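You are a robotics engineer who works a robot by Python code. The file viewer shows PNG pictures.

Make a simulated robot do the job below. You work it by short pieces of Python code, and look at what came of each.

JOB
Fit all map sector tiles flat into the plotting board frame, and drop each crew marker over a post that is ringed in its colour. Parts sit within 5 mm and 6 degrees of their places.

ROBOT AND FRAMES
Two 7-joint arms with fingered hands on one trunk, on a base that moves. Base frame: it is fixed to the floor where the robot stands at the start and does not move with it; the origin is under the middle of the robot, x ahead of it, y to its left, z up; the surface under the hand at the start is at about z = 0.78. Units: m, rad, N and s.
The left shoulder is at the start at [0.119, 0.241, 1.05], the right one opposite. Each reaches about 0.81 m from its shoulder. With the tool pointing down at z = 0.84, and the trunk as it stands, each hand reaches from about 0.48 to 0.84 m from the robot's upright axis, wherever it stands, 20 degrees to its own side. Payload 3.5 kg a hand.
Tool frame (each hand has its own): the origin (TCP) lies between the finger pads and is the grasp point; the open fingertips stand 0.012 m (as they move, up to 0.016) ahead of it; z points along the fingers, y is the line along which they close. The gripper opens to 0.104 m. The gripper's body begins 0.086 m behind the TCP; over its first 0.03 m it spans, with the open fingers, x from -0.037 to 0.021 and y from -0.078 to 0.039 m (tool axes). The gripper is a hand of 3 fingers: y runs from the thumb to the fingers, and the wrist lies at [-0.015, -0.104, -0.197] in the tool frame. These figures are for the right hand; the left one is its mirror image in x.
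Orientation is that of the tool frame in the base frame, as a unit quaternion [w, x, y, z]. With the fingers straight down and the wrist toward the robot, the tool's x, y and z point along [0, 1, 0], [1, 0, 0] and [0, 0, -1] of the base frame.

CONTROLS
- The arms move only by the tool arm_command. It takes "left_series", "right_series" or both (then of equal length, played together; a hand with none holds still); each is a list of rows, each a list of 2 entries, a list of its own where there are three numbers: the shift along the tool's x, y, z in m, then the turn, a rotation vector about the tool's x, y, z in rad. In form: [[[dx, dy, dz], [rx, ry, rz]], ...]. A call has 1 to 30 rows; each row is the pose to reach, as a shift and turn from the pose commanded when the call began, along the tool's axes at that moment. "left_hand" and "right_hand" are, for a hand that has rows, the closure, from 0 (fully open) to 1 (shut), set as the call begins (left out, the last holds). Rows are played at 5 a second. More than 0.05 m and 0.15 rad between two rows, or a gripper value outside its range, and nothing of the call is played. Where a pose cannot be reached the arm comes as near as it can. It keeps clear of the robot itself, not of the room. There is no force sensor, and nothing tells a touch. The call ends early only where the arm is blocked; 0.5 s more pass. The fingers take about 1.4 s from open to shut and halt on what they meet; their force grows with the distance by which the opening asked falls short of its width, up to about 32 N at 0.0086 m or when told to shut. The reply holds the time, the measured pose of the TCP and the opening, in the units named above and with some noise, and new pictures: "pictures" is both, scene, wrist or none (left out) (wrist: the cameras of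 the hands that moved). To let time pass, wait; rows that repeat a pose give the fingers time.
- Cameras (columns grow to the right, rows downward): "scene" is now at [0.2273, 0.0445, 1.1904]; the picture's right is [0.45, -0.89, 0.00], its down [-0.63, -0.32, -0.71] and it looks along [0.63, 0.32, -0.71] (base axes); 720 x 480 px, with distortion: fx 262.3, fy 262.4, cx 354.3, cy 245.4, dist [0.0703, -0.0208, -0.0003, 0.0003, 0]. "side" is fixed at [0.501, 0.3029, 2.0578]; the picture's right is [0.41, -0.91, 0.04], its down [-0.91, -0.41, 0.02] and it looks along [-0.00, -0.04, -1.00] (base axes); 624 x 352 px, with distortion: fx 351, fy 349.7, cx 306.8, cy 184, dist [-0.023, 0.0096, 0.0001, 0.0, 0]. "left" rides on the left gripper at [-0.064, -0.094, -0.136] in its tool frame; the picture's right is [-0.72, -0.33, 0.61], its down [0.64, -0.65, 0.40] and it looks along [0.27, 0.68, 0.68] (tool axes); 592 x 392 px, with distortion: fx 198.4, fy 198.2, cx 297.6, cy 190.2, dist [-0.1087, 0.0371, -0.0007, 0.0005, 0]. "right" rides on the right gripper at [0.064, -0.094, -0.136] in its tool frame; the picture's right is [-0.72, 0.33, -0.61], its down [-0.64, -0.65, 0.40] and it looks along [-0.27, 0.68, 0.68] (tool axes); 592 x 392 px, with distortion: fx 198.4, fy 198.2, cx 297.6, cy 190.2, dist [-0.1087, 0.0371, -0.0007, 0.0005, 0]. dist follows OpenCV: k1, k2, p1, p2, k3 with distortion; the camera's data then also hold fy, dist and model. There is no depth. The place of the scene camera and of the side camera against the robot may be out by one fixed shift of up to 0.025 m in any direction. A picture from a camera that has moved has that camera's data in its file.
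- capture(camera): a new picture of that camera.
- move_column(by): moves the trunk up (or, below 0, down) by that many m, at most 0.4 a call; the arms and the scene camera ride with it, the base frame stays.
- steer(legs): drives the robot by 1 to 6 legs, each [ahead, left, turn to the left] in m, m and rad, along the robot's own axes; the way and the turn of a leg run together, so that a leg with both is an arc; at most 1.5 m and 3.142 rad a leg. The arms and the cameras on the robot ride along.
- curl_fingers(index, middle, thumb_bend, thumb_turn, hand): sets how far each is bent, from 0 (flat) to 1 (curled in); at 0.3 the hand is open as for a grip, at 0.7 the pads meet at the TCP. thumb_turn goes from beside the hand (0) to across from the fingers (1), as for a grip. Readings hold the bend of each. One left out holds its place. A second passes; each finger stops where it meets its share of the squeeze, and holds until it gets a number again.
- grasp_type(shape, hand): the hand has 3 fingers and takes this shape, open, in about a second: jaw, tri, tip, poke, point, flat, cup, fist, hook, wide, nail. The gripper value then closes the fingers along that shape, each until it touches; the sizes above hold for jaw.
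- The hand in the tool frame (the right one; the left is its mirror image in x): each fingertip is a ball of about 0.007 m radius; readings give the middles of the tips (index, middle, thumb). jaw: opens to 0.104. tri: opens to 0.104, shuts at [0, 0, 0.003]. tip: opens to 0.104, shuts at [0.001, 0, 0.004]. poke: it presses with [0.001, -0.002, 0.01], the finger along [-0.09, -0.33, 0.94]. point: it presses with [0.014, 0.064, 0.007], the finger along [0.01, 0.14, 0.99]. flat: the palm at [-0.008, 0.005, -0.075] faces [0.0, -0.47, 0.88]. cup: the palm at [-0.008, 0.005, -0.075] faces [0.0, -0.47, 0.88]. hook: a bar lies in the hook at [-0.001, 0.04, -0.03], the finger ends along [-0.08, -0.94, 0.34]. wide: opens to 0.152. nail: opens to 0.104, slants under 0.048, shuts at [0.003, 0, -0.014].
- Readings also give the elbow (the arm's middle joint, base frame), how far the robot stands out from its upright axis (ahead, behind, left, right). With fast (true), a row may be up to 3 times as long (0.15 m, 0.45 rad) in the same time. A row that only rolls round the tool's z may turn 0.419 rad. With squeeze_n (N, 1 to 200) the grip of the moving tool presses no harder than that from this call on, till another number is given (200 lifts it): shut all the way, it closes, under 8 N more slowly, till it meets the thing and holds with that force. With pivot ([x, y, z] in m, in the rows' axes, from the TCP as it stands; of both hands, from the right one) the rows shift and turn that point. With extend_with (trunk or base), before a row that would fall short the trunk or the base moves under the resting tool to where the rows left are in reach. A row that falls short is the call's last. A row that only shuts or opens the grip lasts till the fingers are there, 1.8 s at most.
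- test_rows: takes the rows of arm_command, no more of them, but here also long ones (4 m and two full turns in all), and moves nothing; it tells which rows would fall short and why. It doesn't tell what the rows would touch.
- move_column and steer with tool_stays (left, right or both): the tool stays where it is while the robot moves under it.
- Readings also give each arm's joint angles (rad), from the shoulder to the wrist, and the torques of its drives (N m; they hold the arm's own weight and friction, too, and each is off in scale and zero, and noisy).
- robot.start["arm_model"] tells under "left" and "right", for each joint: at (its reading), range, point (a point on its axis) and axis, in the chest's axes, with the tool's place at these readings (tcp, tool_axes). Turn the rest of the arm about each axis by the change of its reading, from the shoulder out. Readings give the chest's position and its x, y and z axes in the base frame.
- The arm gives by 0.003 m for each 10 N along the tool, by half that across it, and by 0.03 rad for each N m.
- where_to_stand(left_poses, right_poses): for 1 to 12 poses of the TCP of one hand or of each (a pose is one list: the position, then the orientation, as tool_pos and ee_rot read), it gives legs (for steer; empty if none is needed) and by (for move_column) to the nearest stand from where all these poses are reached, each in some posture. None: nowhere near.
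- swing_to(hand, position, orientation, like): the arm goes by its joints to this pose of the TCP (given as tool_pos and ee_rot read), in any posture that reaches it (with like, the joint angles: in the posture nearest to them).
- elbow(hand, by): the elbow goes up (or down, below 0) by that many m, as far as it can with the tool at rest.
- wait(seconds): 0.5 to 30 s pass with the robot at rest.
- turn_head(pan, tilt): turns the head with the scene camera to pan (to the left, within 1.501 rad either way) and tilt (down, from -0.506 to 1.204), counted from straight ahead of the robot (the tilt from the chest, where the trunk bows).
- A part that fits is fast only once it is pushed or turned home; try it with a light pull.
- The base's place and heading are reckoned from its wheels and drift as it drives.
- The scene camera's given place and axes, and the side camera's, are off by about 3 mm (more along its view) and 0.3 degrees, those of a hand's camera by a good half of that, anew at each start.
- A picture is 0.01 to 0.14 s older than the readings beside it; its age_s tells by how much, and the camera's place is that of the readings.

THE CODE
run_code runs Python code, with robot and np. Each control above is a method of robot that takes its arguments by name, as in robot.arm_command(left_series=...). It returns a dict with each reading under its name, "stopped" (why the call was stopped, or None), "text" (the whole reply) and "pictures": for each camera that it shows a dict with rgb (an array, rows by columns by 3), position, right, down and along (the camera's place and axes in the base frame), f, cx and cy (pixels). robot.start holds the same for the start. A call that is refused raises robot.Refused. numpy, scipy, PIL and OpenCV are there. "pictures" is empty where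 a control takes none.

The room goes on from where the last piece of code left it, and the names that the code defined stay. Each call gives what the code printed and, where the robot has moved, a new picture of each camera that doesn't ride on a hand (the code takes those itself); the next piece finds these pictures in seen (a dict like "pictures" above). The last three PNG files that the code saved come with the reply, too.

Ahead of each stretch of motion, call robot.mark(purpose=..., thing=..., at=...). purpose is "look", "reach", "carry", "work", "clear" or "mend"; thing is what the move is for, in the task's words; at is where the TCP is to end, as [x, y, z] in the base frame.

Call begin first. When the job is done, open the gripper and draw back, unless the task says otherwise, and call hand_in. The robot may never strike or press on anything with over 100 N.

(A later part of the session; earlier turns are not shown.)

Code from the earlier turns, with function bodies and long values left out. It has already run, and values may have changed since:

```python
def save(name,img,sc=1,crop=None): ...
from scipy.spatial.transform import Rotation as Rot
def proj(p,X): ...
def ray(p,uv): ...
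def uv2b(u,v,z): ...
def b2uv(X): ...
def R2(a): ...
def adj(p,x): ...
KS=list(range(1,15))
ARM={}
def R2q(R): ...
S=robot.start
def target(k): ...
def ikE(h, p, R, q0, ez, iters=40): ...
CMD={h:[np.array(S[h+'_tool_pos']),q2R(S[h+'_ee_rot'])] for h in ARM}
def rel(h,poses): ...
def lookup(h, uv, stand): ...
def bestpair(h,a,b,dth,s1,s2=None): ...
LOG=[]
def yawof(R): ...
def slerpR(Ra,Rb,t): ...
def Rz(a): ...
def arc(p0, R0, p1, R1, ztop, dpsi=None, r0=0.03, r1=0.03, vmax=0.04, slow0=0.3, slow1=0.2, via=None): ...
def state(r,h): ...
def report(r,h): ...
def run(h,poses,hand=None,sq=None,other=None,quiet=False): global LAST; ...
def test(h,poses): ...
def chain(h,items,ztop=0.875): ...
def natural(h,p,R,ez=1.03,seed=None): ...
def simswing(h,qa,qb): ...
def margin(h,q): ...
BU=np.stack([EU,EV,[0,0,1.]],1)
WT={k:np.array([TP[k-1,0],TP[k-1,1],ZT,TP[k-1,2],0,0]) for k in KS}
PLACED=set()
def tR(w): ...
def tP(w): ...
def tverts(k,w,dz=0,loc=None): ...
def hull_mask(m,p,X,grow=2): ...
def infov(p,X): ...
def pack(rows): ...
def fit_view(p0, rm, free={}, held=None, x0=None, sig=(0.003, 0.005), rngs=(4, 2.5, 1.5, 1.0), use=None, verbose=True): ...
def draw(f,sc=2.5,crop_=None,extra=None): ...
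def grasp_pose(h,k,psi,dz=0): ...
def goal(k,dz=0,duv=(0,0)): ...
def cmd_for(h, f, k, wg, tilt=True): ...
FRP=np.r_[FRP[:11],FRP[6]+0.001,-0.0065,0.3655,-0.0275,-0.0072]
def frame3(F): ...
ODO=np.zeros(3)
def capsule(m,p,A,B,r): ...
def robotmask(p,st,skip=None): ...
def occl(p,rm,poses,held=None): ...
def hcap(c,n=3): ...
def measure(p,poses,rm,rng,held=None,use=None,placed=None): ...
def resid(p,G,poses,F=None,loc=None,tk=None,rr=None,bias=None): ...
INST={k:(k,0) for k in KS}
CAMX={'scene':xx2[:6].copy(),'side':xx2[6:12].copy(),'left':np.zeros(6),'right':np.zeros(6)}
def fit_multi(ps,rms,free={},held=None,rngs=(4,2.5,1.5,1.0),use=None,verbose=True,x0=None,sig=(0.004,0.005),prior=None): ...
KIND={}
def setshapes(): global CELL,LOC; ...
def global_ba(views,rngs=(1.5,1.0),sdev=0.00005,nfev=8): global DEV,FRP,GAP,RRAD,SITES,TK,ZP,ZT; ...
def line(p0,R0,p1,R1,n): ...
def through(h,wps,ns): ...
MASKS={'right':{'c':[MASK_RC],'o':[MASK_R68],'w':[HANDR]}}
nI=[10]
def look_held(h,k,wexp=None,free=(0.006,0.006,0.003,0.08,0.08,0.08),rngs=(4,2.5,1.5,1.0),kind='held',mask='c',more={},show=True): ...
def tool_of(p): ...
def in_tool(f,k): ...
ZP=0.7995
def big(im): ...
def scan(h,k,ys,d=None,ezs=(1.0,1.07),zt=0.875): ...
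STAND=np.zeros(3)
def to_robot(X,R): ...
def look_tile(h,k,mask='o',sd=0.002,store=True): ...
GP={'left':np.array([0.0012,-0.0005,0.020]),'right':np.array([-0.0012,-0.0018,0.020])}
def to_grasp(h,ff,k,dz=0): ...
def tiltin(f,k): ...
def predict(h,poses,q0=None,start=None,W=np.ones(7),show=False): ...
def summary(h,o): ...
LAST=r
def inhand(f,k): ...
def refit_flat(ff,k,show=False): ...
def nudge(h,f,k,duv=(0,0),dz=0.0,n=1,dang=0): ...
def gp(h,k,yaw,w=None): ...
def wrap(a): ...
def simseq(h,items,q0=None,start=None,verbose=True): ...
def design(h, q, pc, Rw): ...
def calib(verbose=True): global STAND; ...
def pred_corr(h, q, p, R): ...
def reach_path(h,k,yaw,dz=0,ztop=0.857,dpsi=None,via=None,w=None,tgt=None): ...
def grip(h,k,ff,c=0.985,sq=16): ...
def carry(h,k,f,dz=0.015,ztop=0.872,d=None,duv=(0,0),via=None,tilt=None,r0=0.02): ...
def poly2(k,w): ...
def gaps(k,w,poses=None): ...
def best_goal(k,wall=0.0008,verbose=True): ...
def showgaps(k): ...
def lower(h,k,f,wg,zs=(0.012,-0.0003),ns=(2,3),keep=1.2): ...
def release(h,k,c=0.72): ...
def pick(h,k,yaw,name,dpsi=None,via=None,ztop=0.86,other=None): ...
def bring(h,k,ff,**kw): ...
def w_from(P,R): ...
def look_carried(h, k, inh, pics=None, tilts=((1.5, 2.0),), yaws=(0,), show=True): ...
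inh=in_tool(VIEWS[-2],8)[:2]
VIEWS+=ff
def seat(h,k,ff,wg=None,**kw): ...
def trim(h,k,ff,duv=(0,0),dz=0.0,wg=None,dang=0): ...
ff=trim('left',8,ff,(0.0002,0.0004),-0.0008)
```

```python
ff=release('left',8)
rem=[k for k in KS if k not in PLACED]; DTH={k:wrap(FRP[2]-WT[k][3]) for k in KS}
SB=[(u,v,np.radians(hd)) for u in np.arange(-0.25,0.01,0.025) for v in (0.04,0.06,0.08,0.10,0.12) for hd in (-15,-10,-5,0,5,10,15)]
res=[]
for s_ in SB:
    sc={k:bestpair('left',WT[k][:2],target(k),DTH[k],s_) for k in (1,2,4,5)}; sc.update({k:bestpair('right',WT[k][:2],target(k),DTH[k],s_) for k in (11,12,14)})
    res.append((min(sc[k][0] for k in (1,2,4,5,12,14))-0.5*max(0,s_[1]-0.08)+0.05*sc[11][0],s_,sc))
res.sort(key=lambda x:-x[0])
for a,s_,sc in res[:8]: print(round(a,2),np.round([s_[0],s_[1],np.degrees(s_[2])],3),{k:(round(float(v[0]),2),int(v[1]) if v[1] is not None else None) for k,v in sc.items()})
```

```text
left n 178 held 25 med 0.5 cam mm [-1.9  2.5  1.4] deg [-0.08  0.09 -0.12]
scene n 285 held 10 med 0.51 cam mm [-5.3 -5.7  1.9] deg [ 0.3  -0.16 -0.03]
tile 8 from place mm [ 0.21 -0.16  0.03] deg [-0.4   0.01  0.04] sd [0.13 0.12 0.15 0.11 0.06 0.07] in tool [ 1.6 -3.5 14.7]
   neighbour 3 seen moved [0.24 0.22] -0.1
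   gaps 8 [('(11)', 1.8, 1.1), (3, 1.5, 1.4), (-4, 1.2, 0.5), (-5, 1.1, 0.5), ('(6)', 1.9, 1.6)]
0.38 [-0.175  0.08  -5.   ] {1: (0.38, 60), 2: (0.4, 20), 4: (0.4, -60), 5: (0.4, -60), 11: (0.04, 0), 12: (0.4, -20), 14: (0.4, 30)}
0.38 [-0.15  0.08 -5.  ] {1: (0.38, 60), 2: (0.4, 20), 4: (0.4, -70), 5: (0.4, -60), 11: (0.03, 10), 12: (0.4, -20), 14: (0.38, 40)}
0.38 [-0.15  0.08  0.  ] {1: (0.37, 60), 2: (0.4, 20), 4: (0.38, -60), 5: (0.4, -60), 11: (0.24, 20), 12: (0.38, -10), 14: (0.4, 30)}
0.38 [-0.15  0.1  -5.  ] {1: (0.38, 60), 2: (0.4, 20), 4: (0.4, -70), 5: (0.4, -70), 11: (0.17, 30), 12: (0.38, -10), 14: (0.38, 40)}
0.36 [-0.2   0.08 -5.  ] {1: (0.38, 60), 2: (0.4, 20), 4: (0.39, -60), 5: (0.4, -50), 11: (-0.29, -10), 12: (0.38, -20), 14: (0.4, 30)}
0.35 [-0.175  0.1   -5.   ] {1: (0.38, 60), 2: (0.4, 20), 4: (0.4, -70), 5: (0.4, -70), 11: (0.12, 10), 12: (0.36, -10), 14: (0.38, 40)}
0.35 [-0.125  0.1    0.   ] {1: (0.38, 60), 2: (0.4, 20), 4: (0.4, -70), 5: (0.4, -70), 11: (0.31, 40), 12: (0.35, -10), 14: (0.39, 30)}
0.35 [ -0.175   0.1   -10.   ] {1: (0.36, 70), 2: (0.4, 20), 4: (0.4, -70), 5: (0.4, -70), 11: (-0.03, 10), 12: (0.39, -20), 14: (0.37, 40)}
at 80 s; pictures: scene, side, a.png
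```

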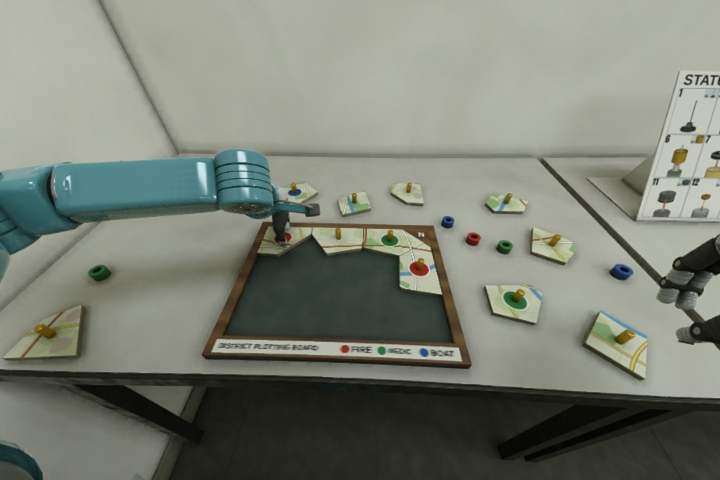

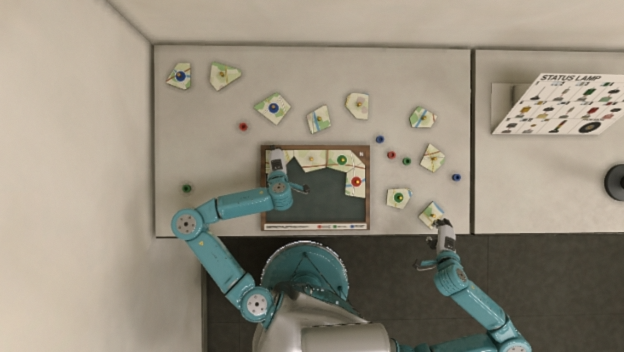

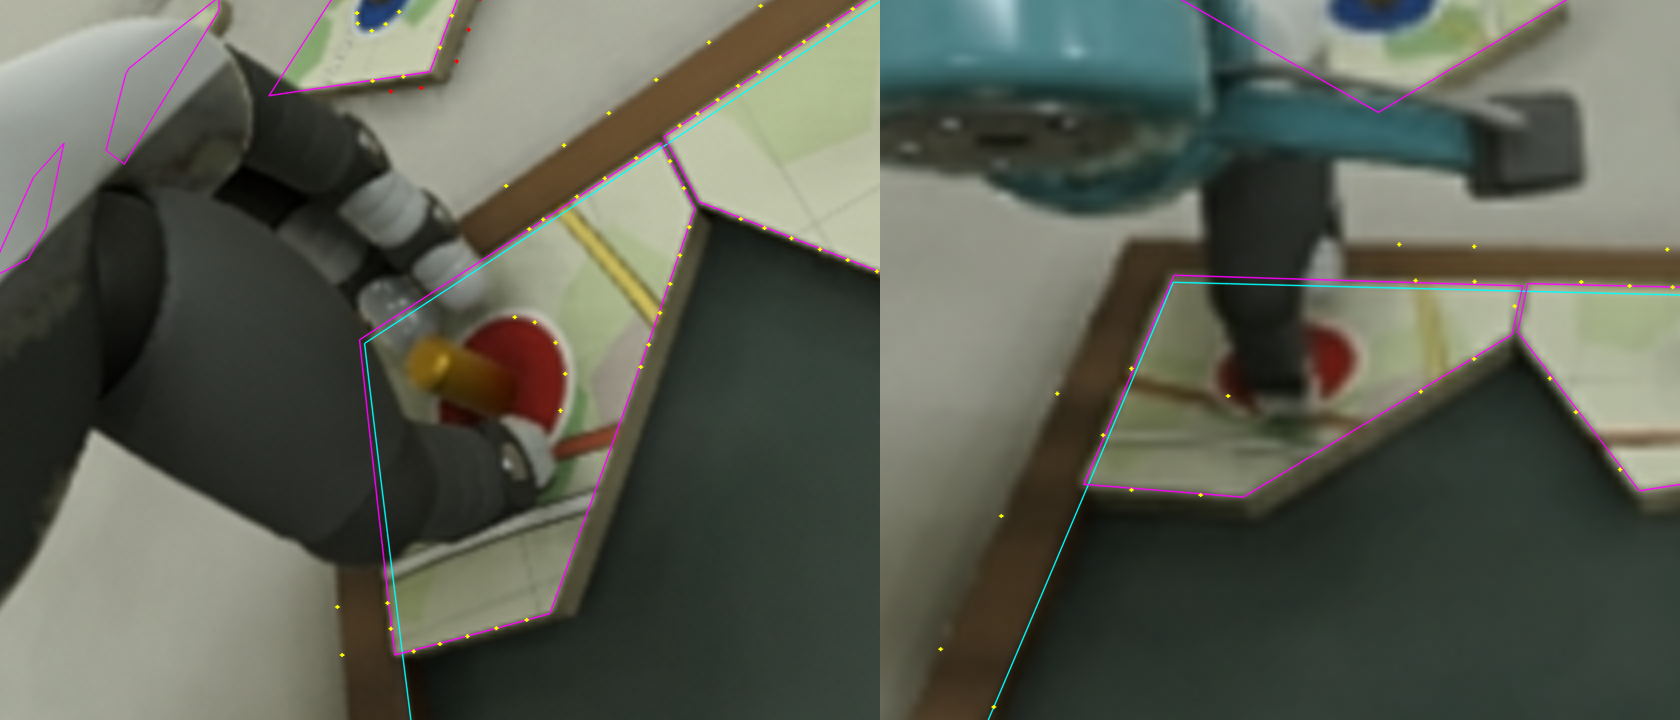

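```python
def Wd(X): return Rz(ODO[2])@X+np.r_[ODO[:2],0]
def wstate(r,h): p,R=state(r,h); return Wd(p),Rz(ODO[2])@R
def report(r,h):
    p,R=wstate(r,h); e=Rot.from_matrix(R@CMD[h][1].T).as_rotvec(); el=Wd(np.array(r[h+'_elbow']))
    print(h,'t',r['time_s'],'stop',r['stopped'],'err mm',((p-CMD[h][0])*1000).round(1),'deg',np.degrees(e).round(2),'gap',r[h+'_finger_gap'],'elbow uvz',np.r_[b2uv(el),el[2]].round(3),'q',r[h+'_joint angles'])
def run(h,poses,hand=None,sq=None,other=None,quiet=False,ohand=None):
    global LAST
    nch=int(np.ceil(len(poses)/30)); o='left' if h=='right' else 'right'
    for idx in np.array_split(np.arange(len(poses)),nch):
        ch=[poses[i] for i in idx]; kw={h+'_series':rel(h,ch)}
        if other is not None: oc=[other[min(i,len(other)-1)] for i in idx]; kw[o+'_series']=rel(o,oc)
        if hand is not None: kw[h+'_hand']=hand
        if ohand is not None: kw[o+'_hand']=ohand
        if sq is not None: kw['squeeze_n']=sq
        r=robot.arm_command(**kw); LAST=r; LOG.append((h,ch[-1],{k:v for k,v in r.items() if k!='pictures'}))
        CMD[h]=[ch[-1][0].copy(),ch[-1][1].copy()]
        if other is not None: CMD[o]=[oc[-1][0].copy(),oc[-1][1].copy()]
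        if not quiet or r['stopped']: report(r,h)
        if r['stopped'] or 'short' in r['text']:
            print(r['text']); CMD[h]=list(wstate(r,h)); raise RuntimeError('stopped')
    return r
_hcap0=hcap
def hcap(c,n=3):
    p=_hcap0(c,n); p['stand']=STAND.copy(); return p
def ride(pose,s0,s1):
    R=Rz(s1[2]-s0[2]); return [R@(pose[0]-np.r_[s0[:2],0])+np.r_[s1[:2],0],R@pose[1]]
SA=np.zeros(3); SBw=np.r_[uv2b(-0.15,0.08,0)[:2],0]; print(SBw)
pre=gp('left',4,-55); pre=(pre[0]+[0,0,0.075],pre[1]); preA=ride(pre,SBw,SA)
pathL=arc(*CMD['left'],*preA,preA[0][2],r0=0.035); o=predict('left',pathL); print(len(pathL),summary('left',o)); qL=o[-1][0]
STAND=SBw.copy()
for seq in ([(4,-55),(2,20),(5,-60),(1,55)],[(4,-55),(2,0),(5,-50),(1,45)]): simseq('left',seq,qL,pre); print()
for seq in ([(14,30),(12,-10),(11,20)],[(14,10),(12,-20),(11,10)]): simseq('right',seq,LAST['right_joint angles'],tuple(ride(CMD['right'],SA,SBw))); print()
STAND=SA.copy(); print(LAST['stands out'])
```

```text
[0.0112 0.1696 0.    ]
16 margin 0.34 (j4 row 1/16) q4min 0.99 |q6|min 1.10 q2max 1.22 elbow z 1.017..1.029 u -0.37..-0.23 wrist u -0.12 qend [ 1.72  0.71 -1.16  0.99  1.73 -1.3  -0.74]
 reach 4 -55 margin 0.73 (j6 row 0/5) q4min 0.98 |q6|min 1.17 q2max 0.72 elbow z 0.995..0.995 u -0.38..-0.38 wrist u -0.24 qend [ 1.58  0.71 -1.17  0.98  1.73 -1.17 -0.82]
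 carry 4 -17 margin 0.35 (j2 row 14/17) q4min 0.99 |q6|min 1.12 q2max 0.80 elbow z 0.999..0.999 u -0.41..-0.16 wrist u -0.24 qend [ 1.68 -0.04 -1.54  1.79  0.76 -1.6   1.49]
 reach 2 20 margin 0.35 (j6 row 2/21) q4min 0.86 |q6|min 0.96 q2max 1.00 elbow z 1.007..1.014 u -0.46..-0.16 wrist u -0.34 qend [ 1.65  0.86 -1.32  0.86  1.16 -0.96  0.42]
 carry 2 -74 margin 0.46 (j4 row 13/20) q4min 0.87 |q6|min 0.99 q2max 1.07 elbow z 0.989..0.989 u -0.48..-0.29 wrist u -0.34 qend [ 1.63  0.41 -1.45  1.96  1.23 -1.05  0.27]
 reach 5 -60 margin 0.55 (j4 row 0/12) q4min 0.78 |q6|min 1.07 q2max 0.51 elbow z 0.998..1.003 u -0.32..-0.26 wrist u -0.07 qend [ 1.66  0.32 -1.26  0.78  1.67 -1.1  -0.71]
 carry 5 3 margin 0.35 (j6 row 10/13) q4min 0.80 |q6|min 1.07 q2max 0.49 elbow z 1.011..1.020 u -0.31..-0.22 wrist u -0.07 qend [ 1.75  0.18 -1.58  1.8   0.82 -1.62  1.65]
 reach 1 55 margin 0.33 (j6 row 2/21) q4min 0.73 |q6|min 1.05 q2max 1.14 elbow z 1.026..1.026 u -0.50..-0.22 wrist u -0.42 qend [ 1.71  0.96 -1.47  0.73  1.04 -1.05  0.88]
 carry 1 -91 margin 0.58 (j4 row 15/24) q4min 0.75 |q6|min 1.02 q2max 1.29 elbow z 1.006..1.006 u -0.53..-0.34 wrist u -0.42 qend [ 1.67  0.59 -1.45  1.75  1.72 -1.04 -0.51]

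 reach 4 -55 margin 0.73 (j6 row 0/5) q4min 0.98 |q6|min 1.17 q2max 0.72 elbow z 0.995..0.995 u -0.38..-0.38 wrist u -0.24 qend [ 1.58  0.71 -1.17  0.98  1.73 -1.17 -0.82]
 carry 4 -17 margin 0.35 (j2 row 14/17) q4min 0.99 |q6|min 1.12 q2max 0.80 elbow z 0.999..0.999 u -0.41..-0.16 wrist u -0.24 qend [ 1.68 -0.04 -1.54  1.79  0.76 -1.6   1.49]
 reach 2 0 margin 0.36 (j2 row 0/21) q4min 0.67 |q6|min 0.93 q2max 1.03 elbow z 1.007..1.013 u -0.47..-0.16 wrist u -0.37 qend [ 1.65  0.82 -1.25  0.67  1.48 -0.93 -0.21]
 carry 2 -94 margin 0.60 (j4 row 13/20) q4min 0.69 |q6|min 0.96 q2max 1.06 elbow z 0.985..0.985 u -0.48..-0.28 wrist u -0.37 qend [ 1.61  0.38 -1.4   1.82  1.53 -1.07 -0.27]
 reach 5 -50 margin 0.69 (j4 row 0/12) q4min 0.95 |q6|min 1.01 q2max 0.50 elbow z 0.993..1.002 u -0.32..-0.28 wrist u -0.07 qend [ 1.66  0.39 -1.31  0.95  1.56 -1.01 -0.41]
 carry 5 13 margin 0.24 (j6 row 10/13) q4min 0.96 |q6|min 1.03 q2max 0.48 elbow z 1.010..1.020 u -0.31..-0.20 wrist u -0.07 qend [ 1.75  0.12 -1.58  1.74  0.84 -1.73  1.8 ]
 reach 1 45 margin 0.23 (j6 row 2/21) q4min 0.76 |q6|min 0.97 q2max 1.17 elbow z 1.026..1.026 u -0.50..-0.20 wrist u -0.44 qend [ 1.71  1.   -1.46  0.76  1.14 -0.97  0.68]
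 carry 1 -101 margin 0.65 (j4 row 15/24) q4min 0.77 |q6|min 1.00 q2max 1.30 elbow z 1.003..1.003 u -0.53..-0.33 wrist u -0.44 qend [ 1.66  0.55 -1.43  1.66  1.83 -1.13 -0.74]

 reach 14 30 margin 0.29 (j4 row 0/9) q4min 1.68 |q6|min 0.83 q2max 1.35 elbow z 1.039..1.039 u 0.41..0.42 wrist u 0.24 qend [ 1.74  1.34 -1.57  1.68  1.69 -0.83 -0.25]
 carry 14 74 margin 0.17 (j4 row 11/20) q4min 1.68 |q6|min 0.87 q2max 1.35 elbow z 1.030..1.030 u 0.24..0.42 wrist u -0.04 qend [ 1.79  0.07 -1.65  2.07  1.01 -1.06  0.85]
 reach 12 -10 margin 0.19 (j4 row 6/16) q4min 2.02 |q6|min 1.08 q2max 1.00 elbow z 1.035..1.035 u 0.24..0.41 wrist u -0.04 qend [ 1.78  1.   -1.63  2.02  0.85 -1.28  1.33]
 carry 12 85 margin 0.23 (j4 row 8/17) q4min 2.03 |q6|min 0.93 q2max 1.00 elbow z 1.028..1.028 u 0.30..0.41 wrist u 0.03 qend [ 1.78  0.31 -1.63  2.1   1.24 -0.93  0.4 ]
 reach 11 20 margin 0.40 (j4 row 1/18) q4min 0.70 |q6|min 0.89 q2max 0.82 elbow z 1.024..1.024 u 0.30..0.39 wrist u 0.03 qend [ 1.74  0.56 -1.49  0.7   1.65 -0.89 -0.27]
 carry 11 3 margin 0.23 (j2 row 17/18) q4min 0.72 |q6|min 0.92 q2max 0.68 elbow z 1.032..1.060 u 0.17..0.37 wrist u -0.09 qend [ 1.9  -0.17 -1.73  1.56  0.98 -1.5   1.76]

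 reach 14 10 margin 0.29 (j4 row 0/9) q4min 1.82 |q6|min 0.84 q2max 1.37 elbow z 1.041..1.041 u 0.41..0.42 wrist u 0.23 qend [ 1.77  1.36 -1.61  1.82  1.29 -0.84  0.39]
 carry 14 54 margin 0.09 (j4 row 10/20) q4min 1.83 |q6|min 0.88 q2max 1.37 elbow z 1.035..1.035 u 0.21..0.42 wrist u -0.07 qend [ 1.81 -0.01 -1.67  2.11  0.86 -1.29  1.3 ]
 reach 12 -20 margin 0.18 (j4 row 6/16) q4min 2.01 |q6|min 1.31 q2max 0.94 elbow z 1.038..1.038 u 0.21..0.41 wrist u -0.06 qend [ 1.8   0.94 -1.66  2.01  0.84 -1.4   1.52]
 carry 12 75 margin 0.20 (j4 row 8/17) q4min 2.02 |q6|min 0.99 q2max 0.95 elbow z 1.032..1.032 u 0.30..0.41 wrist u 0.02 qend [ 1.8   0.3  -1.65  2.16  1.08 -0.99  0.69]
 reach 11 10 margin 0.34 (j4 row 1/18) q4min 0.83 |q6|min 0.85 q2max 0.82 elbow z 1.028..1.028 u 0.30..0.39 wrist u 0.03 qend [ 1.76  0.59 -1.55  0.83  1.49 -0.85  0.08]
 carry 11 -7 margin 0.17 (j2 row 17/18) q4min 0.84 |q6|min 0.89 q2max 0.67 elbow z 1.036..1.057 u 0.15..0.37 wrist u -0.11 qend [ 1.89 -0.23 -1.72  1.48  1.   -1.6   1.88]

[0.582, 0.24, 0.58, 0.535]
at 80 s; pictures: none, as the robot has not moved
```

```python
vr=[vw for vw in VIEWS if vw['p0']['cam']=='right' and vw['held']==13][1]; vl=[vw for vw in VIEWS if vw['p0']['cam']=='left' and 'st' in vw['p0']][0]
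A=[];b=[]
for p,pts in [(vr['p'],[(1000/2.5,155/2.5),(1150/2.5,25/2.5)]),(vl['p'],[(200/2.5,250/2.5),(440/2.5,378/2.5)]),(VIEWS[0]['p'],[(98,5),(130,72)]),(VIEWS[1]['p'],[(108,3),(140,32)])]:
    for x in pts:
        d=b2uv(ray(p,np.array(x,float))); d/=np.linalg.norm(d); n=np.array([-d[1],d[0]]); A.append(n); b.append(n@b2uv(p['position']))
c=np.linalg.lstsq(np.array(A),np.array(b),rcond=None)[0]; print('room corner',c,np.array(A)@c-np.array(b))
STAND=SBw.copy(); q,cur=simseq('left',[(4,-55),(2,10),(5,-60)],qL,pre,False)
for y1 in (55,45,35):
  for vv in [(-0.15,0.85),(-0.1,0.9)]:
    via=[uv2b(*vv,0.872)]; a=gp('left',1,y1); o=predict('left',arc(*cur,*a,0.86,via=via),q,cur); print(y1,vv,'reach',summary('left',o))
    d=wrap(FRP[2]-WT[1][3]); b_=gp('left',1,y1+np.degrees(d),goal(1)); o=predict('left',arc(*a,*b_,0.872,dpsi=d,via=via),o[-1][0],a); print('    carry',summary('left',o))
STAND=SA.copy()
```

```text
room corner [-0.5874  1.0684] [ 0.001   0.0025  0.0044  0.0045 -0.0043 -0.0091 -0.0017  0.0029]
55 (-0.15, 0.85) reach margin 0.35 (j6 row 1/22) q4min 0.73 |q6|min 1.05 q2max 1.01 elbow z 1.026..1.026 u -0.46..-0.22 wrist u -0.42 qend [ 1.71  0.96 -1.46  0.73  1.04 -1.05  0.88]
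    carry margin 0.71 (j4 row 0/24) q4min 0.75 |q6|min 1.05 q2max 1.06 elbow z 0.996..0.996 u -0.48..-0.34 wrist u -0.42 qend [ 1.63  0.59 -1.39  1.75  1.69 -1.07 -0.5 ]
55 (-0.1, 0.9) reach margin 0.35 (j6 row 1/23) q4min 0.73 |q6|min 1.05 q2max 0.97 elbow z 1.026..1.026 u -0.45..-0.22 wrist u -0.42 qend [ 1.71  0.96 -1.46  0.73  1.04 -1.05  0.88]
    carry margin 0.71 (j4 row 0/24) q4min 0.75 |q6|min 1.04 q2max 0.99 elbow z 0.988..0.988 u -0.46..-0.34 wrist u -0.42 qend [ 1.59  0.58 -1.35  1.75  1.67 -1.11 -0.5 ]
45 (-0.15, 0.85) reach margin 0.35 (j6 row 1/22) q4min 0.76 |q6|min 0.97 q2max 1.05 elbow z 1.025..1.025 u -0.47..-0.22 wrist u -0.44 qend [ 1.7   1.   -1.45  0.76  1.13 -0.97  0.67]
    carry margin 0.74 (j4 row 0/24) q4min 0.77 |q6|min 1.01 q2max 1.08 elbow z 0.992..0.992 u -0.48..-0.33 wrist u -0.44 qend [ 1.61  0.54 -1.36  1.66  1.79 -1.17 -0.73]
45 (-0.1, 0.9) reach margin 0.36 (j6 row 1/23) q4min 0.76 |q6|min 0.97 q2max 1.01 elbow z 1.025..1.025 u -0.46..-0.22 wrist u -0.44 qend [ 1.69  1.   -1.44  0.76  1.13 -0.97  0.67]
    carry margin 0.74 (j4 row 0/24) q4min 0.77 |q6|min 1.01 q2max 1.02 elbow z 0.983..0.983 u -0.47..-0.33 wrist u -0.44 qend [ 1.58  0.53 -1.31  1.66  1.76 -1.21 -0.72]
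35 (-0.15, 0.85) reach margin 0.35 (j6 row 1/22) q4min 0.74 |q6|min 0.91 q2max 1.07 elbow z 1.024..1.024 u -0.48..-0.22 wrist u -0.46 qend [ 1.68  1.02 -1.42  0.74  1.26 -0.91  0.42]
    carry margin 0.68 (j6 row 20/24) q4min 0.75 |q6|min 0.94 q2max 1.08 elbow z 0.989..0.989 u -0.48..-0.31 wrist u -0.46 qend [ 1.61  0.49 -1.34  1.57  1.86 -1.28 -0.94]
35 (-0.1, 0.9) reach margin 0.36 (j6 row 1/23) q4min 0.74 |q6|min 0.91 q2max 1.04 elbow z 1.023..1.023 u -0.47..-0.22 wrist u -0.46 qend [ 1.68  1.02 -1.4   0.74  1.25 -0.91  0.41]
    carry margin 0.55 (j4 row 10/24) q4min 0.59 |q6|min 0.95 q2max 1.04 elbow z 0.979..0.979 u -0.47..-0.31 wrist u -0.46 qend [ 1.57  0.48 -1.28  1.57  1.82 -1.32 -0.92]
at 80 s; pictures: none, as the robot has not moved
```

```python
def odom(r): return np.array(r['robot x, y, heading'])
OD0=odom(S); SCX=CAMX['scene'].copy()
def drive(goal_,**kw):
    global LAST,STAND,ODO
    d=R2(-STAND[2])@(goal_[:2]-STAND[:2]); a=goal_[2]-STAND[2]
    if abs(a)>1e-4:   # the leg is an arc along the robot's own axes
        M=np.array([[np.sin(a),-(1-np.cos(a))],[1-np.cos(a),np.sin(a)]])/a; d=np.linalg.solve(M,d)
    o0=odom(LAST); r=robot.steer(legs=[[float(d[0]),float(d[1]),float(a)]],**kw); LAST=r; print(r['stopped'],r['robot x, y, heading'],r['chest position'],r['stands out'],[l for l in r['text'].split('\n') if ':' not in l])
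    return r,o0
def localize(o0,rngs=(14,8,4,2,1.2)):
    global STAND,ODO
    s0=STAND.copy(); o1=odom(LAST); dl=R2(-o0[2])@(o1[:2]-o0[:2]); s1=np.r_[s0[:2]+R2(s0[2])@dl,s0[2]+o1[2]-o0[2]]; STAND=s1
    xs=np.r_[Rz(s1[2])@SCX[:3],Rz(s1[2])@SCX[3:]]; vs=hcap('scene')
    f=fit_multi([vs],[None],rngs=rngs,x0=[xs],sig=(0.015,0.02))[0]; dx=f['x']-xs; da=dx[5]; c=(vs['position']+xs[:3])[:2]; t=c+dx[:2]-R2(da)@c
    print('drift mm',(dx[:3]*1000).round(1),'deg',np.degrees(dx[3:]).round(2))
    ODO=np.r_[R2(da)@ODO[:2]+t,ODO[2]+da]; STAND=np.r_[R2(da)@s1[:2]+t,s1[2]+da]
    for h in ARM: CMD[h]=ride(CMD[h],s0,STAND); report(LAST,h)
    CAMX['scene']=xs; f=fit_multi([hcap('scene')],[None],rngs=(3,1.5,1.0))[0]; f['xp']=xs; VIEWS.append(f); CAMX['scene']=f['x'].copy(); save('a.png',draw(f,2)); print('stand',b2uv(np.r_[STAND[:2],0]),np.degrees(STAND[2]))
robot.mark(purpose='reach',thing='map sector tile 4 (blue ring, south-east corner)',at=[float(x) for x in gp('left',4,-55)[0]])
run('left',pathL); r,o0=drive(SBw); localize(o0)
```

```text
left t 83.3 stop None err mm [ 1.6 -0.5 -1.9] deg [ 0.11  0.03 -0.09] gap 0.0303 elbow uvz [-0.231  0.504  1.027] q [1.728, 0.712, -1.168, 0.995, 1.738, -1.297, -0.74]
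None [0.0106, 0.1716, -0.002] [0.1119, 0.1702, 1.0536] [0.735, 0.24, 0.488, 0.534] []
scene n 377 held 0 med 0.62 cam mm [-5.5 -7.5  1.5] deg [ 0.32 -0.18 -0.01]
drift mm [-0.2 -1.8 -0.4] deg [ 0.03 -0.01  0.02]
left t 85.0 stop None err mm [ 3.6 -5.5 -1.1] deg [ 0.14 -0.07  0.02] gap 0.0303 elbow uvz [-0.379  0.583  1.029] q [1.728, 0.714, -1.168, 0.998, 1.735, -1.295, -0.737]
right t 85.0 stop None err mm [ 3.2 -3.5 -0.7] deg [-0.08 -0.08  0.16] gap 0.0357 elbow uvz [0.41  0.171 1.088] q [2.035, 0.962, -1.478, 2.229, 1.182, -1.503, 1.265]
scene n 377 held 0 med 0.62 cam mm [-5.3 -5.7  1.5] deg [ 0.32 -0.17 -0.03]
stand [-0.153   0.0783] 0.021766370687045122
at 85 s; pictures: scene, side, a.png
```

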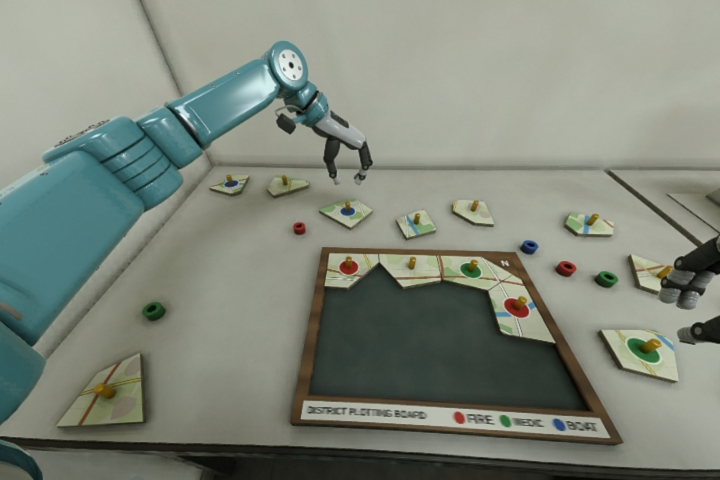

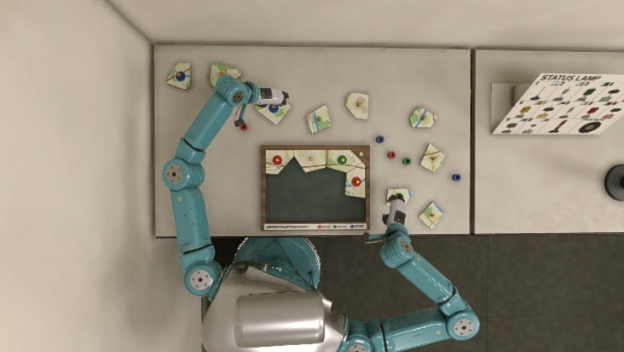

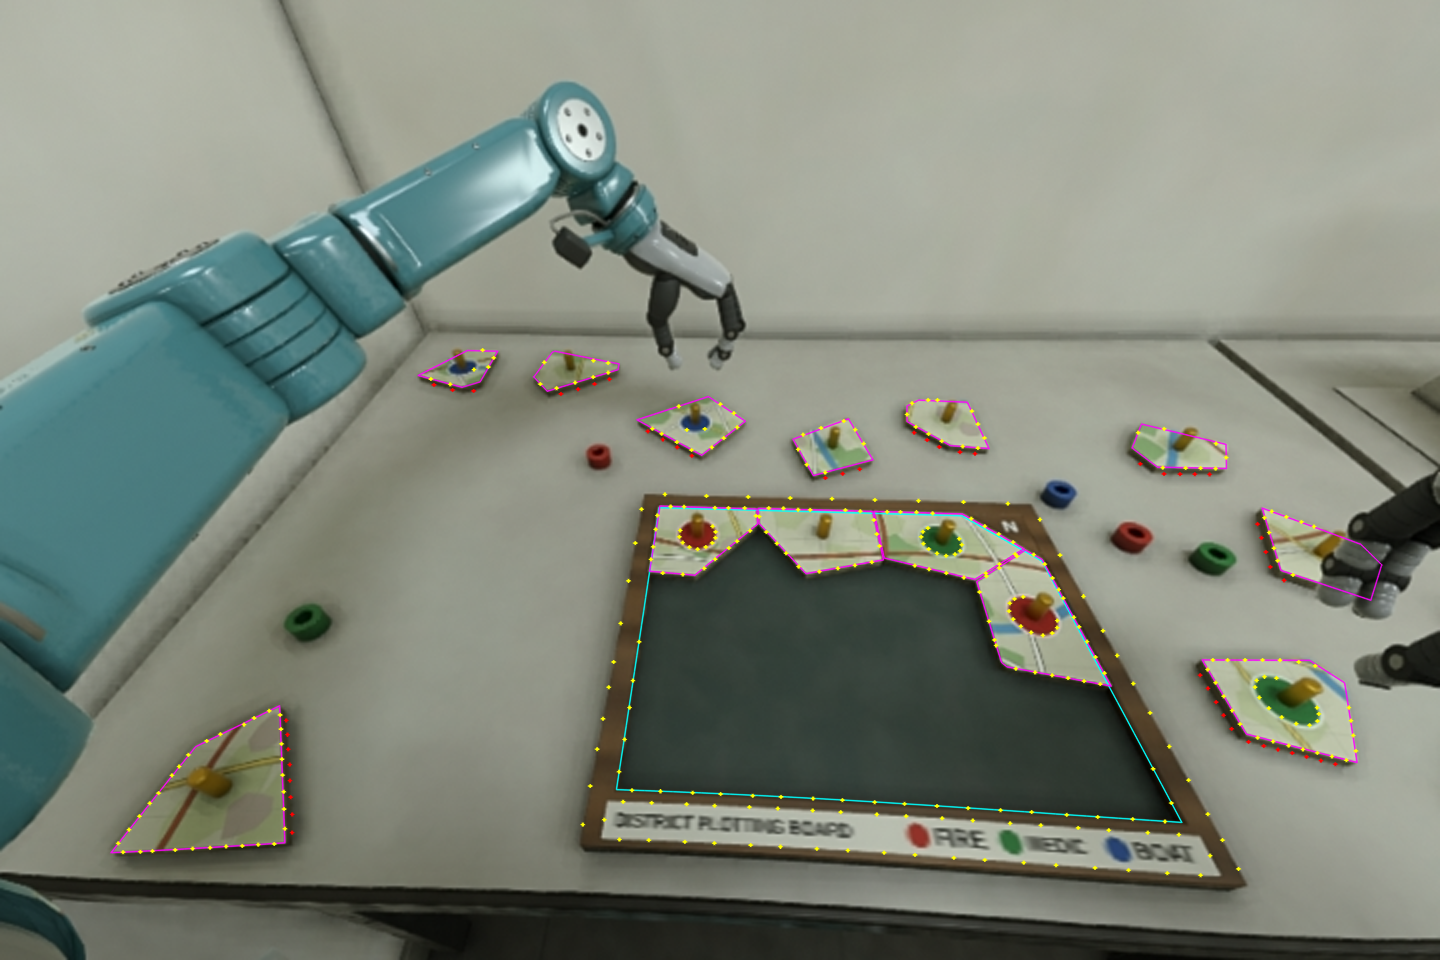

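```python
dd=np.array([0.0023,-0.0034,0]); STAND[:2]+=dd[:2]
for h in ARM: CMD[h][0]=CMD[h][0]+dd
pR=gp('right',14,30); pR=(pR[0]+[0,0,0.09],pR[1]); pathR=arc(*CMD['right'],*pR,0); print(len(pathR),summary('right',predict('right',pathR)))
calib(False); path=reach_path('left',4,-55,ztop=0); n=len(pathR); p0_,R0_=CMD['left']; path=line(p0_,R0_,*path[-1],n)
print(robot.test_rows(left_series=rel('left',path),right_series=rel('right',pathR))['text'].split('\n')[0])
run('left',path,hand=0.72,other=pathR); ff=look_tile('left',4,'o'); e=in_tool(ff[0],4)[0]-GP['left']; assert np.abs(e).max()<0.006,e
ff=grip('left',4,ff)
```

```text
8 margin 0.30 (j4 row 0/8) q4min 1.68 |q6|min 1.07 q2max 1.34 elbow z 1.057..1.057 u 0.41..0.42 wrist u 0.24 qend [ 1.89  1.34 -1.47  1.68  1.72 -1.08 -0.21]
reach 4 5 corr [-1.3 -2.3  0.2] margin 0.74 (j6 row 0/5) q4min 0.96 |q6|min 1.17 q2max 0.72 elbow z 0.997..0.997 u -0.38..-0.38 wrist u -0.24 qend [ 1.59  0.7  -1.17  0.96  1.74 -1.17 -0.84]
every row is in reach
left t 87.1 stop None err mm [ 2.1 -1.9 -1.4] deg [ 0.14 -0.07  0.04] gap 0.0303 elbow uvz [-0.378  0.577  0.992] q [1.58, 0.696, -1.148, 0.96, 1.717, -1.182, -0.827]
left n 125 held 0 med 0.94 cam mm [-1.5 -2.7  1.4] deg [ 0.18  0.24 -0.04]
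scene n 375 held 0 med 0.63 cam mm [-5.3 -5.9  1.6] deg [ 0.33 -0.18 -0.03]
tile update mm [ 0.1 -0.3] -0.06 post in tool [-0.3 -3.1 15.9] tool - cmd [ 0.9 -3.4 -1.4]
left t 89.1 stop None err mm [ 1.2 -2.8 -4.4] deg [ 0.14 -0.07  0.04] gap 0.0063 elbow uvz [-0.381  0.58   0.993] q [1.574, 0.714, -1.148, 0.991, 1.716, -1.178, -0.812]
[[-0.0059, 0.0036, 0.0019], [0.0114, 0.0088, 0.0042], [-0.0015, -0.0086, 0.0017]]
left n 117 held 30 med 0.8 cam mm [-3.  -3.3  0.3] deg [0.05 0.1  0.02]
scene n 373 held 10 med 0.6 cam mm [-5.3 -5.9  1.5] deg [ 0.33 -0.18 -0.03]
tile 4 from place mm [-286.7   369.52   -8.06] deg [-35.46  -0.23  -0.04] sd [0.18 0.17 0.22 0.12 0.26 0.17] in tool [ 4.  -2.4 16.2]
   moved [-1.4  1.   0.2] [ 2.13 -0.23 -0.04]
   in hand mm [ 3.96 -2.37 16.23] yaw 136.15 tilt [ 0.26 -0.3 ] gap 0.0063
at 89 s; pictures: scene, side, a.png
```

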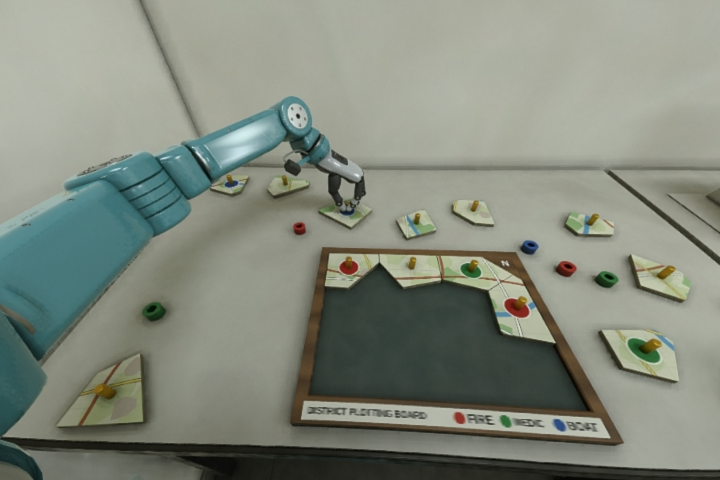

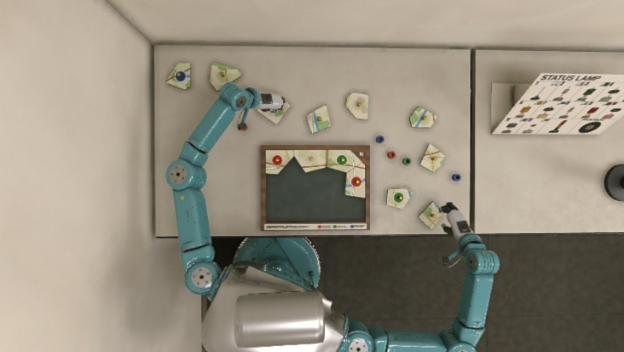

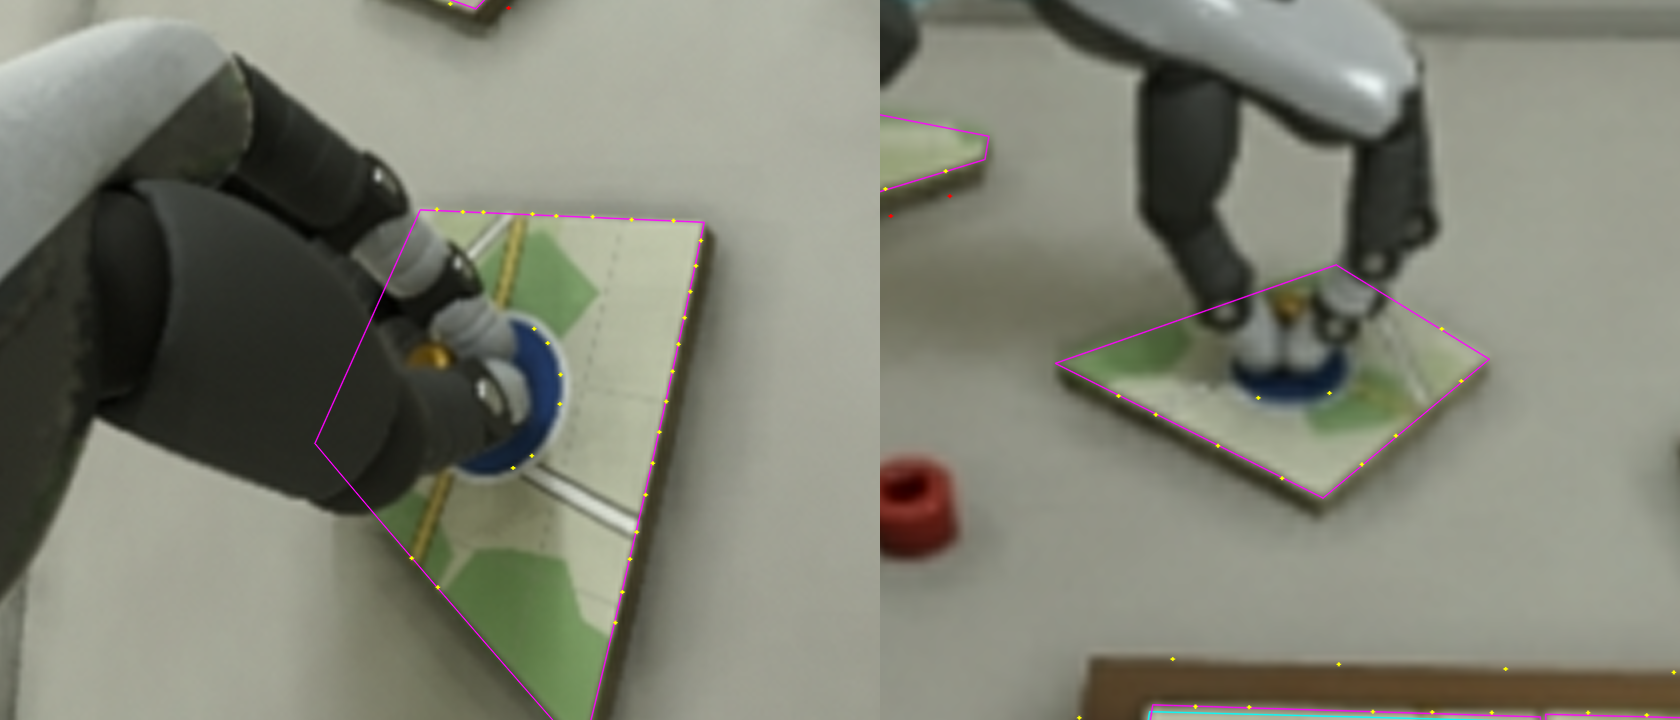

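```python
import inspect
TILT={'left':(2.3,3.7),'right':(-2.3,3.7)}
def bring(h,k,ff,tilts=None,yaws=(0,),**kw):
    kw.setdefault('tilt',TILT[h])
    wg,path=carry(h,k,ff[0],**kw); robot.mark(purpose='carry',thing=f'map sector tile {k}',at=[float(x) for x in path[-1][0]-[0,0,wg[2]-ZP]])
    inh=in_tool(ff[0],k)[:2]
    r=run(h,path); print(r[h+'_fingertips']); g=look_carried(h,k,inh,tilts=tilts or (TILT[h],),yaws=yaws); VIEWS.extend(g); return g
ff=bring('left',4,ff)
```

```text
carry 4 18 corr [ 0.2 -1.2  0.7] margin 0.31 (j6 row 15/18) q4min 0.99 |q6|min 1.11 q2max 0.81 elbow z 0.996..0.996 u -0.41..-0.15 wrist u -0.24 qend [ 1.66 -0.06 -1.52  1.83  0.69 -1.66  1.45]
left t 93.2 stop None err mm [ 1.3 -2.5 -3.2] deg [ 0.05 -0.1  -0.11] gap 0.0 elbow uvz [-0.156  0.538  1.009] q [1.728, -0.066, -1.571, 1.817, 0.737, -1.616, 1.497]
[[-0.0052, -0.0013, 0.0021], [0.0104, 0.0022, 0.0014], [0.0017, -0.005, 0.0014]]
tile 4 score 9.5 of [10, 0] from place mm [ 1.51  0.23 11.76] deg [-25.7    6.02 -24.39] sd [0.39 0.91 1.41 2.07 1.48 1.9 ]
   in hand mm [ 2.41 -3.77 16.29] yaw 163.18 tilt [ 15.32 -17.15] gap 0.0
at 93 s; pictures: scene, side, a.png
```

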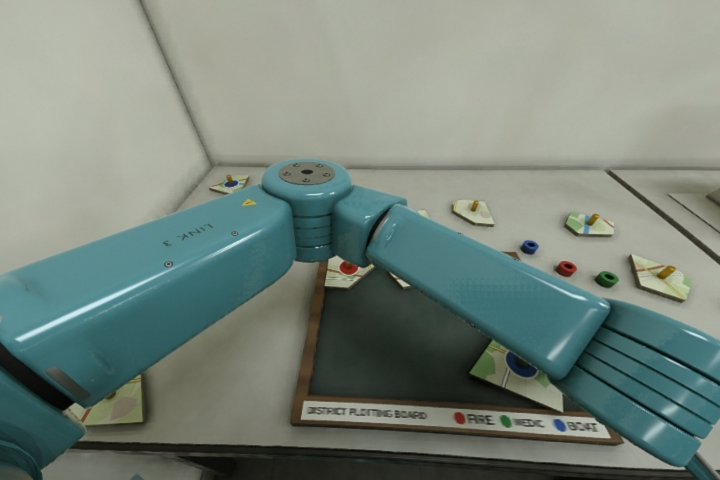

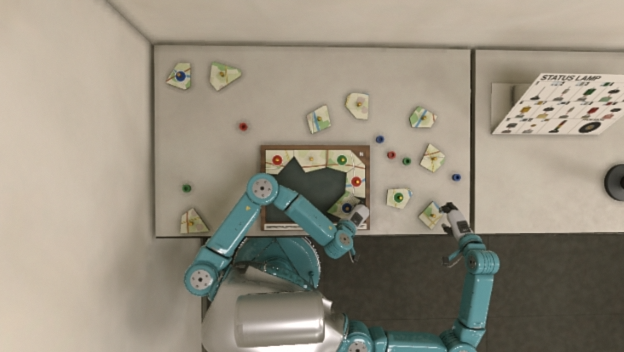

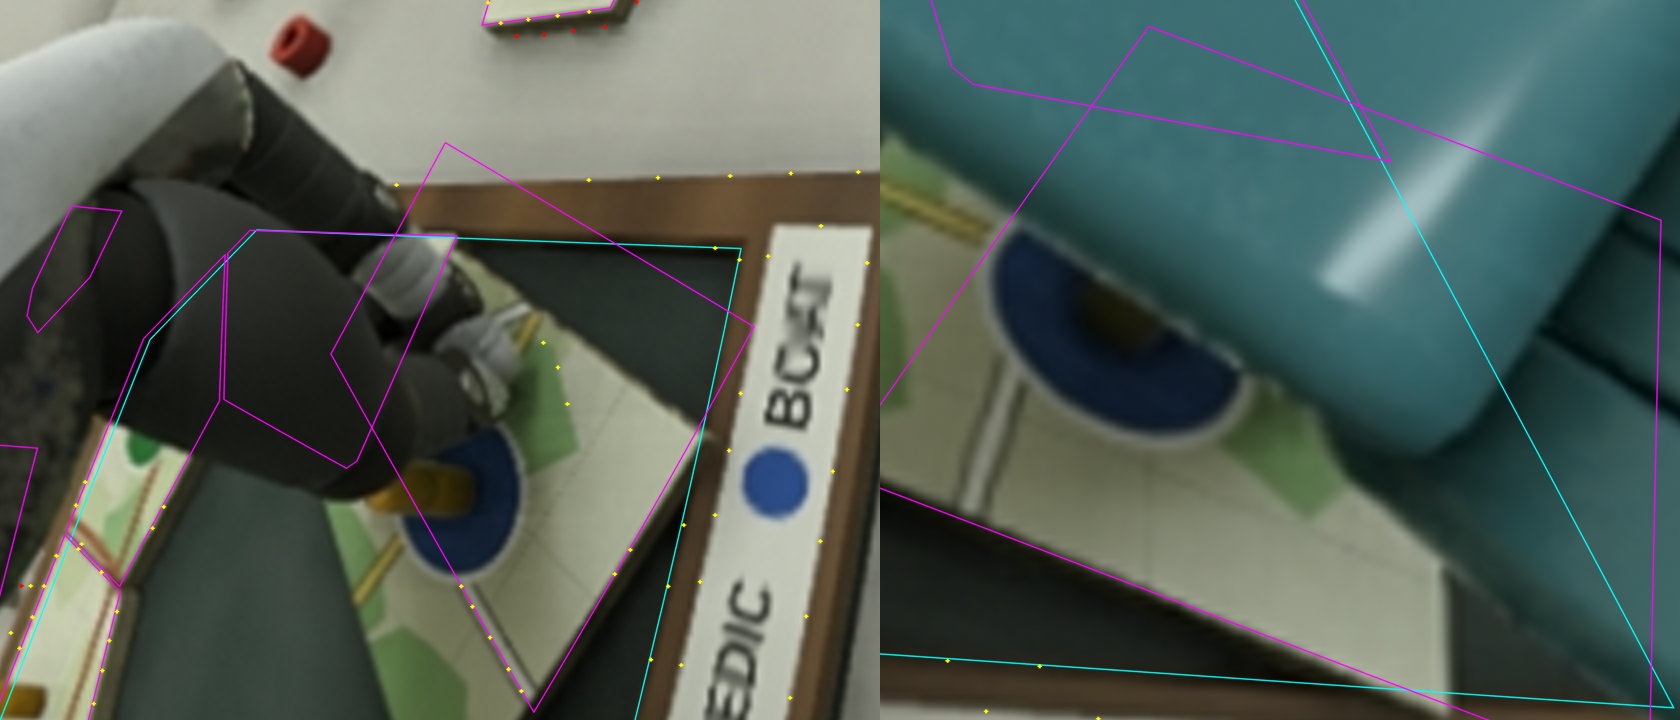

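```python
VIEWS[:]=VIEWS[:-2]
v=hcap('left'); vs=hcap('scene'); vd=hcap('side')
from PIL import Image
print(v.keys())
im=Image.fromarray(v['rgb']); im.resize((592*3,392*3),Image.LANCZOS).save('a.png')
Image.fromarray(vs['rgb']).crop((420,290,660,450)).resize((1440,960),Image.LANCZOS).save('b.png')
Image.fromarray(vd['rgb']).crop((300,160,400,250)).resize((1000,900),Image.LANCZOS).save('c.png')
for h,p,r in LOG[-6:]: print(h,r['left_finger_gap'],r['left_fingertips'])
print([ (k) for k in LAST.keys()])
```

```text
dict_keys(['position', 'right', 'down', 'along', 'f', 'cx', 'cy', 'fy', 'dist', 'model', 'age_s', 'rgb', 'f32', 'white', 'cam', 'st', 'tool', 'stand'])
left 0.0299 [[-0.006, 0.0227, 0.004], [0.0107, 0.0215, 0.0038], [0.0002, -0.0232, 0.0028]]
left 0.0303 [[-0.006, 0.0227, 0.004], [0.0107, 0.0215, 0.0038], [0.0002, -0.0232, 0.0028]]
left 0.0303 [[-0.006, 0.0227, 0.004], [0.0107, 0.0215, 0.0038], [0.0002, -0.0232, 0.0028]]
left 0.021 [[-0.006, 0.0169, 0.0042], [0.0107, 0.0168, 0.0044], [0.0, -0.0183, 0.0032]]
left 0.0063 [[-0.0059, 0.0036, 0.0019], [0.0114, 0.0088, 0.0042], [-0.0015, -0.0086, 0.0017]]
left 0.0 [[-0.0052, -0.0013, 0.0021], [0.0104, 0.0022, 0.0014], [0.0017, -0.005, 0.0014]]
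['stopped', 'text', 'time_s', 'left_tool_pos', 'left_ee_rot', 'left_finger_gap', 'left_shape', 'left_bend', 'left_fingertips', 'left_joint angles', 'left_joint torques', 'left_elbow', 'right_tool_pos', 'right_ee_rot', 'right_finger_gap', 'right_shape', 'right_bend', 'right_fingertips', 'right_joint angles', 'right_joint torques', 'right_elbow', "left joints allow a turn about the tool's z of", 'trunk travel left (down, up)', 'robot x, y, heading', 'stands out', 'chest position', 'chest axes', 'head pan, tilt', 'pictures']
at 93 s; pictures: a.png, b.png, c.png
```

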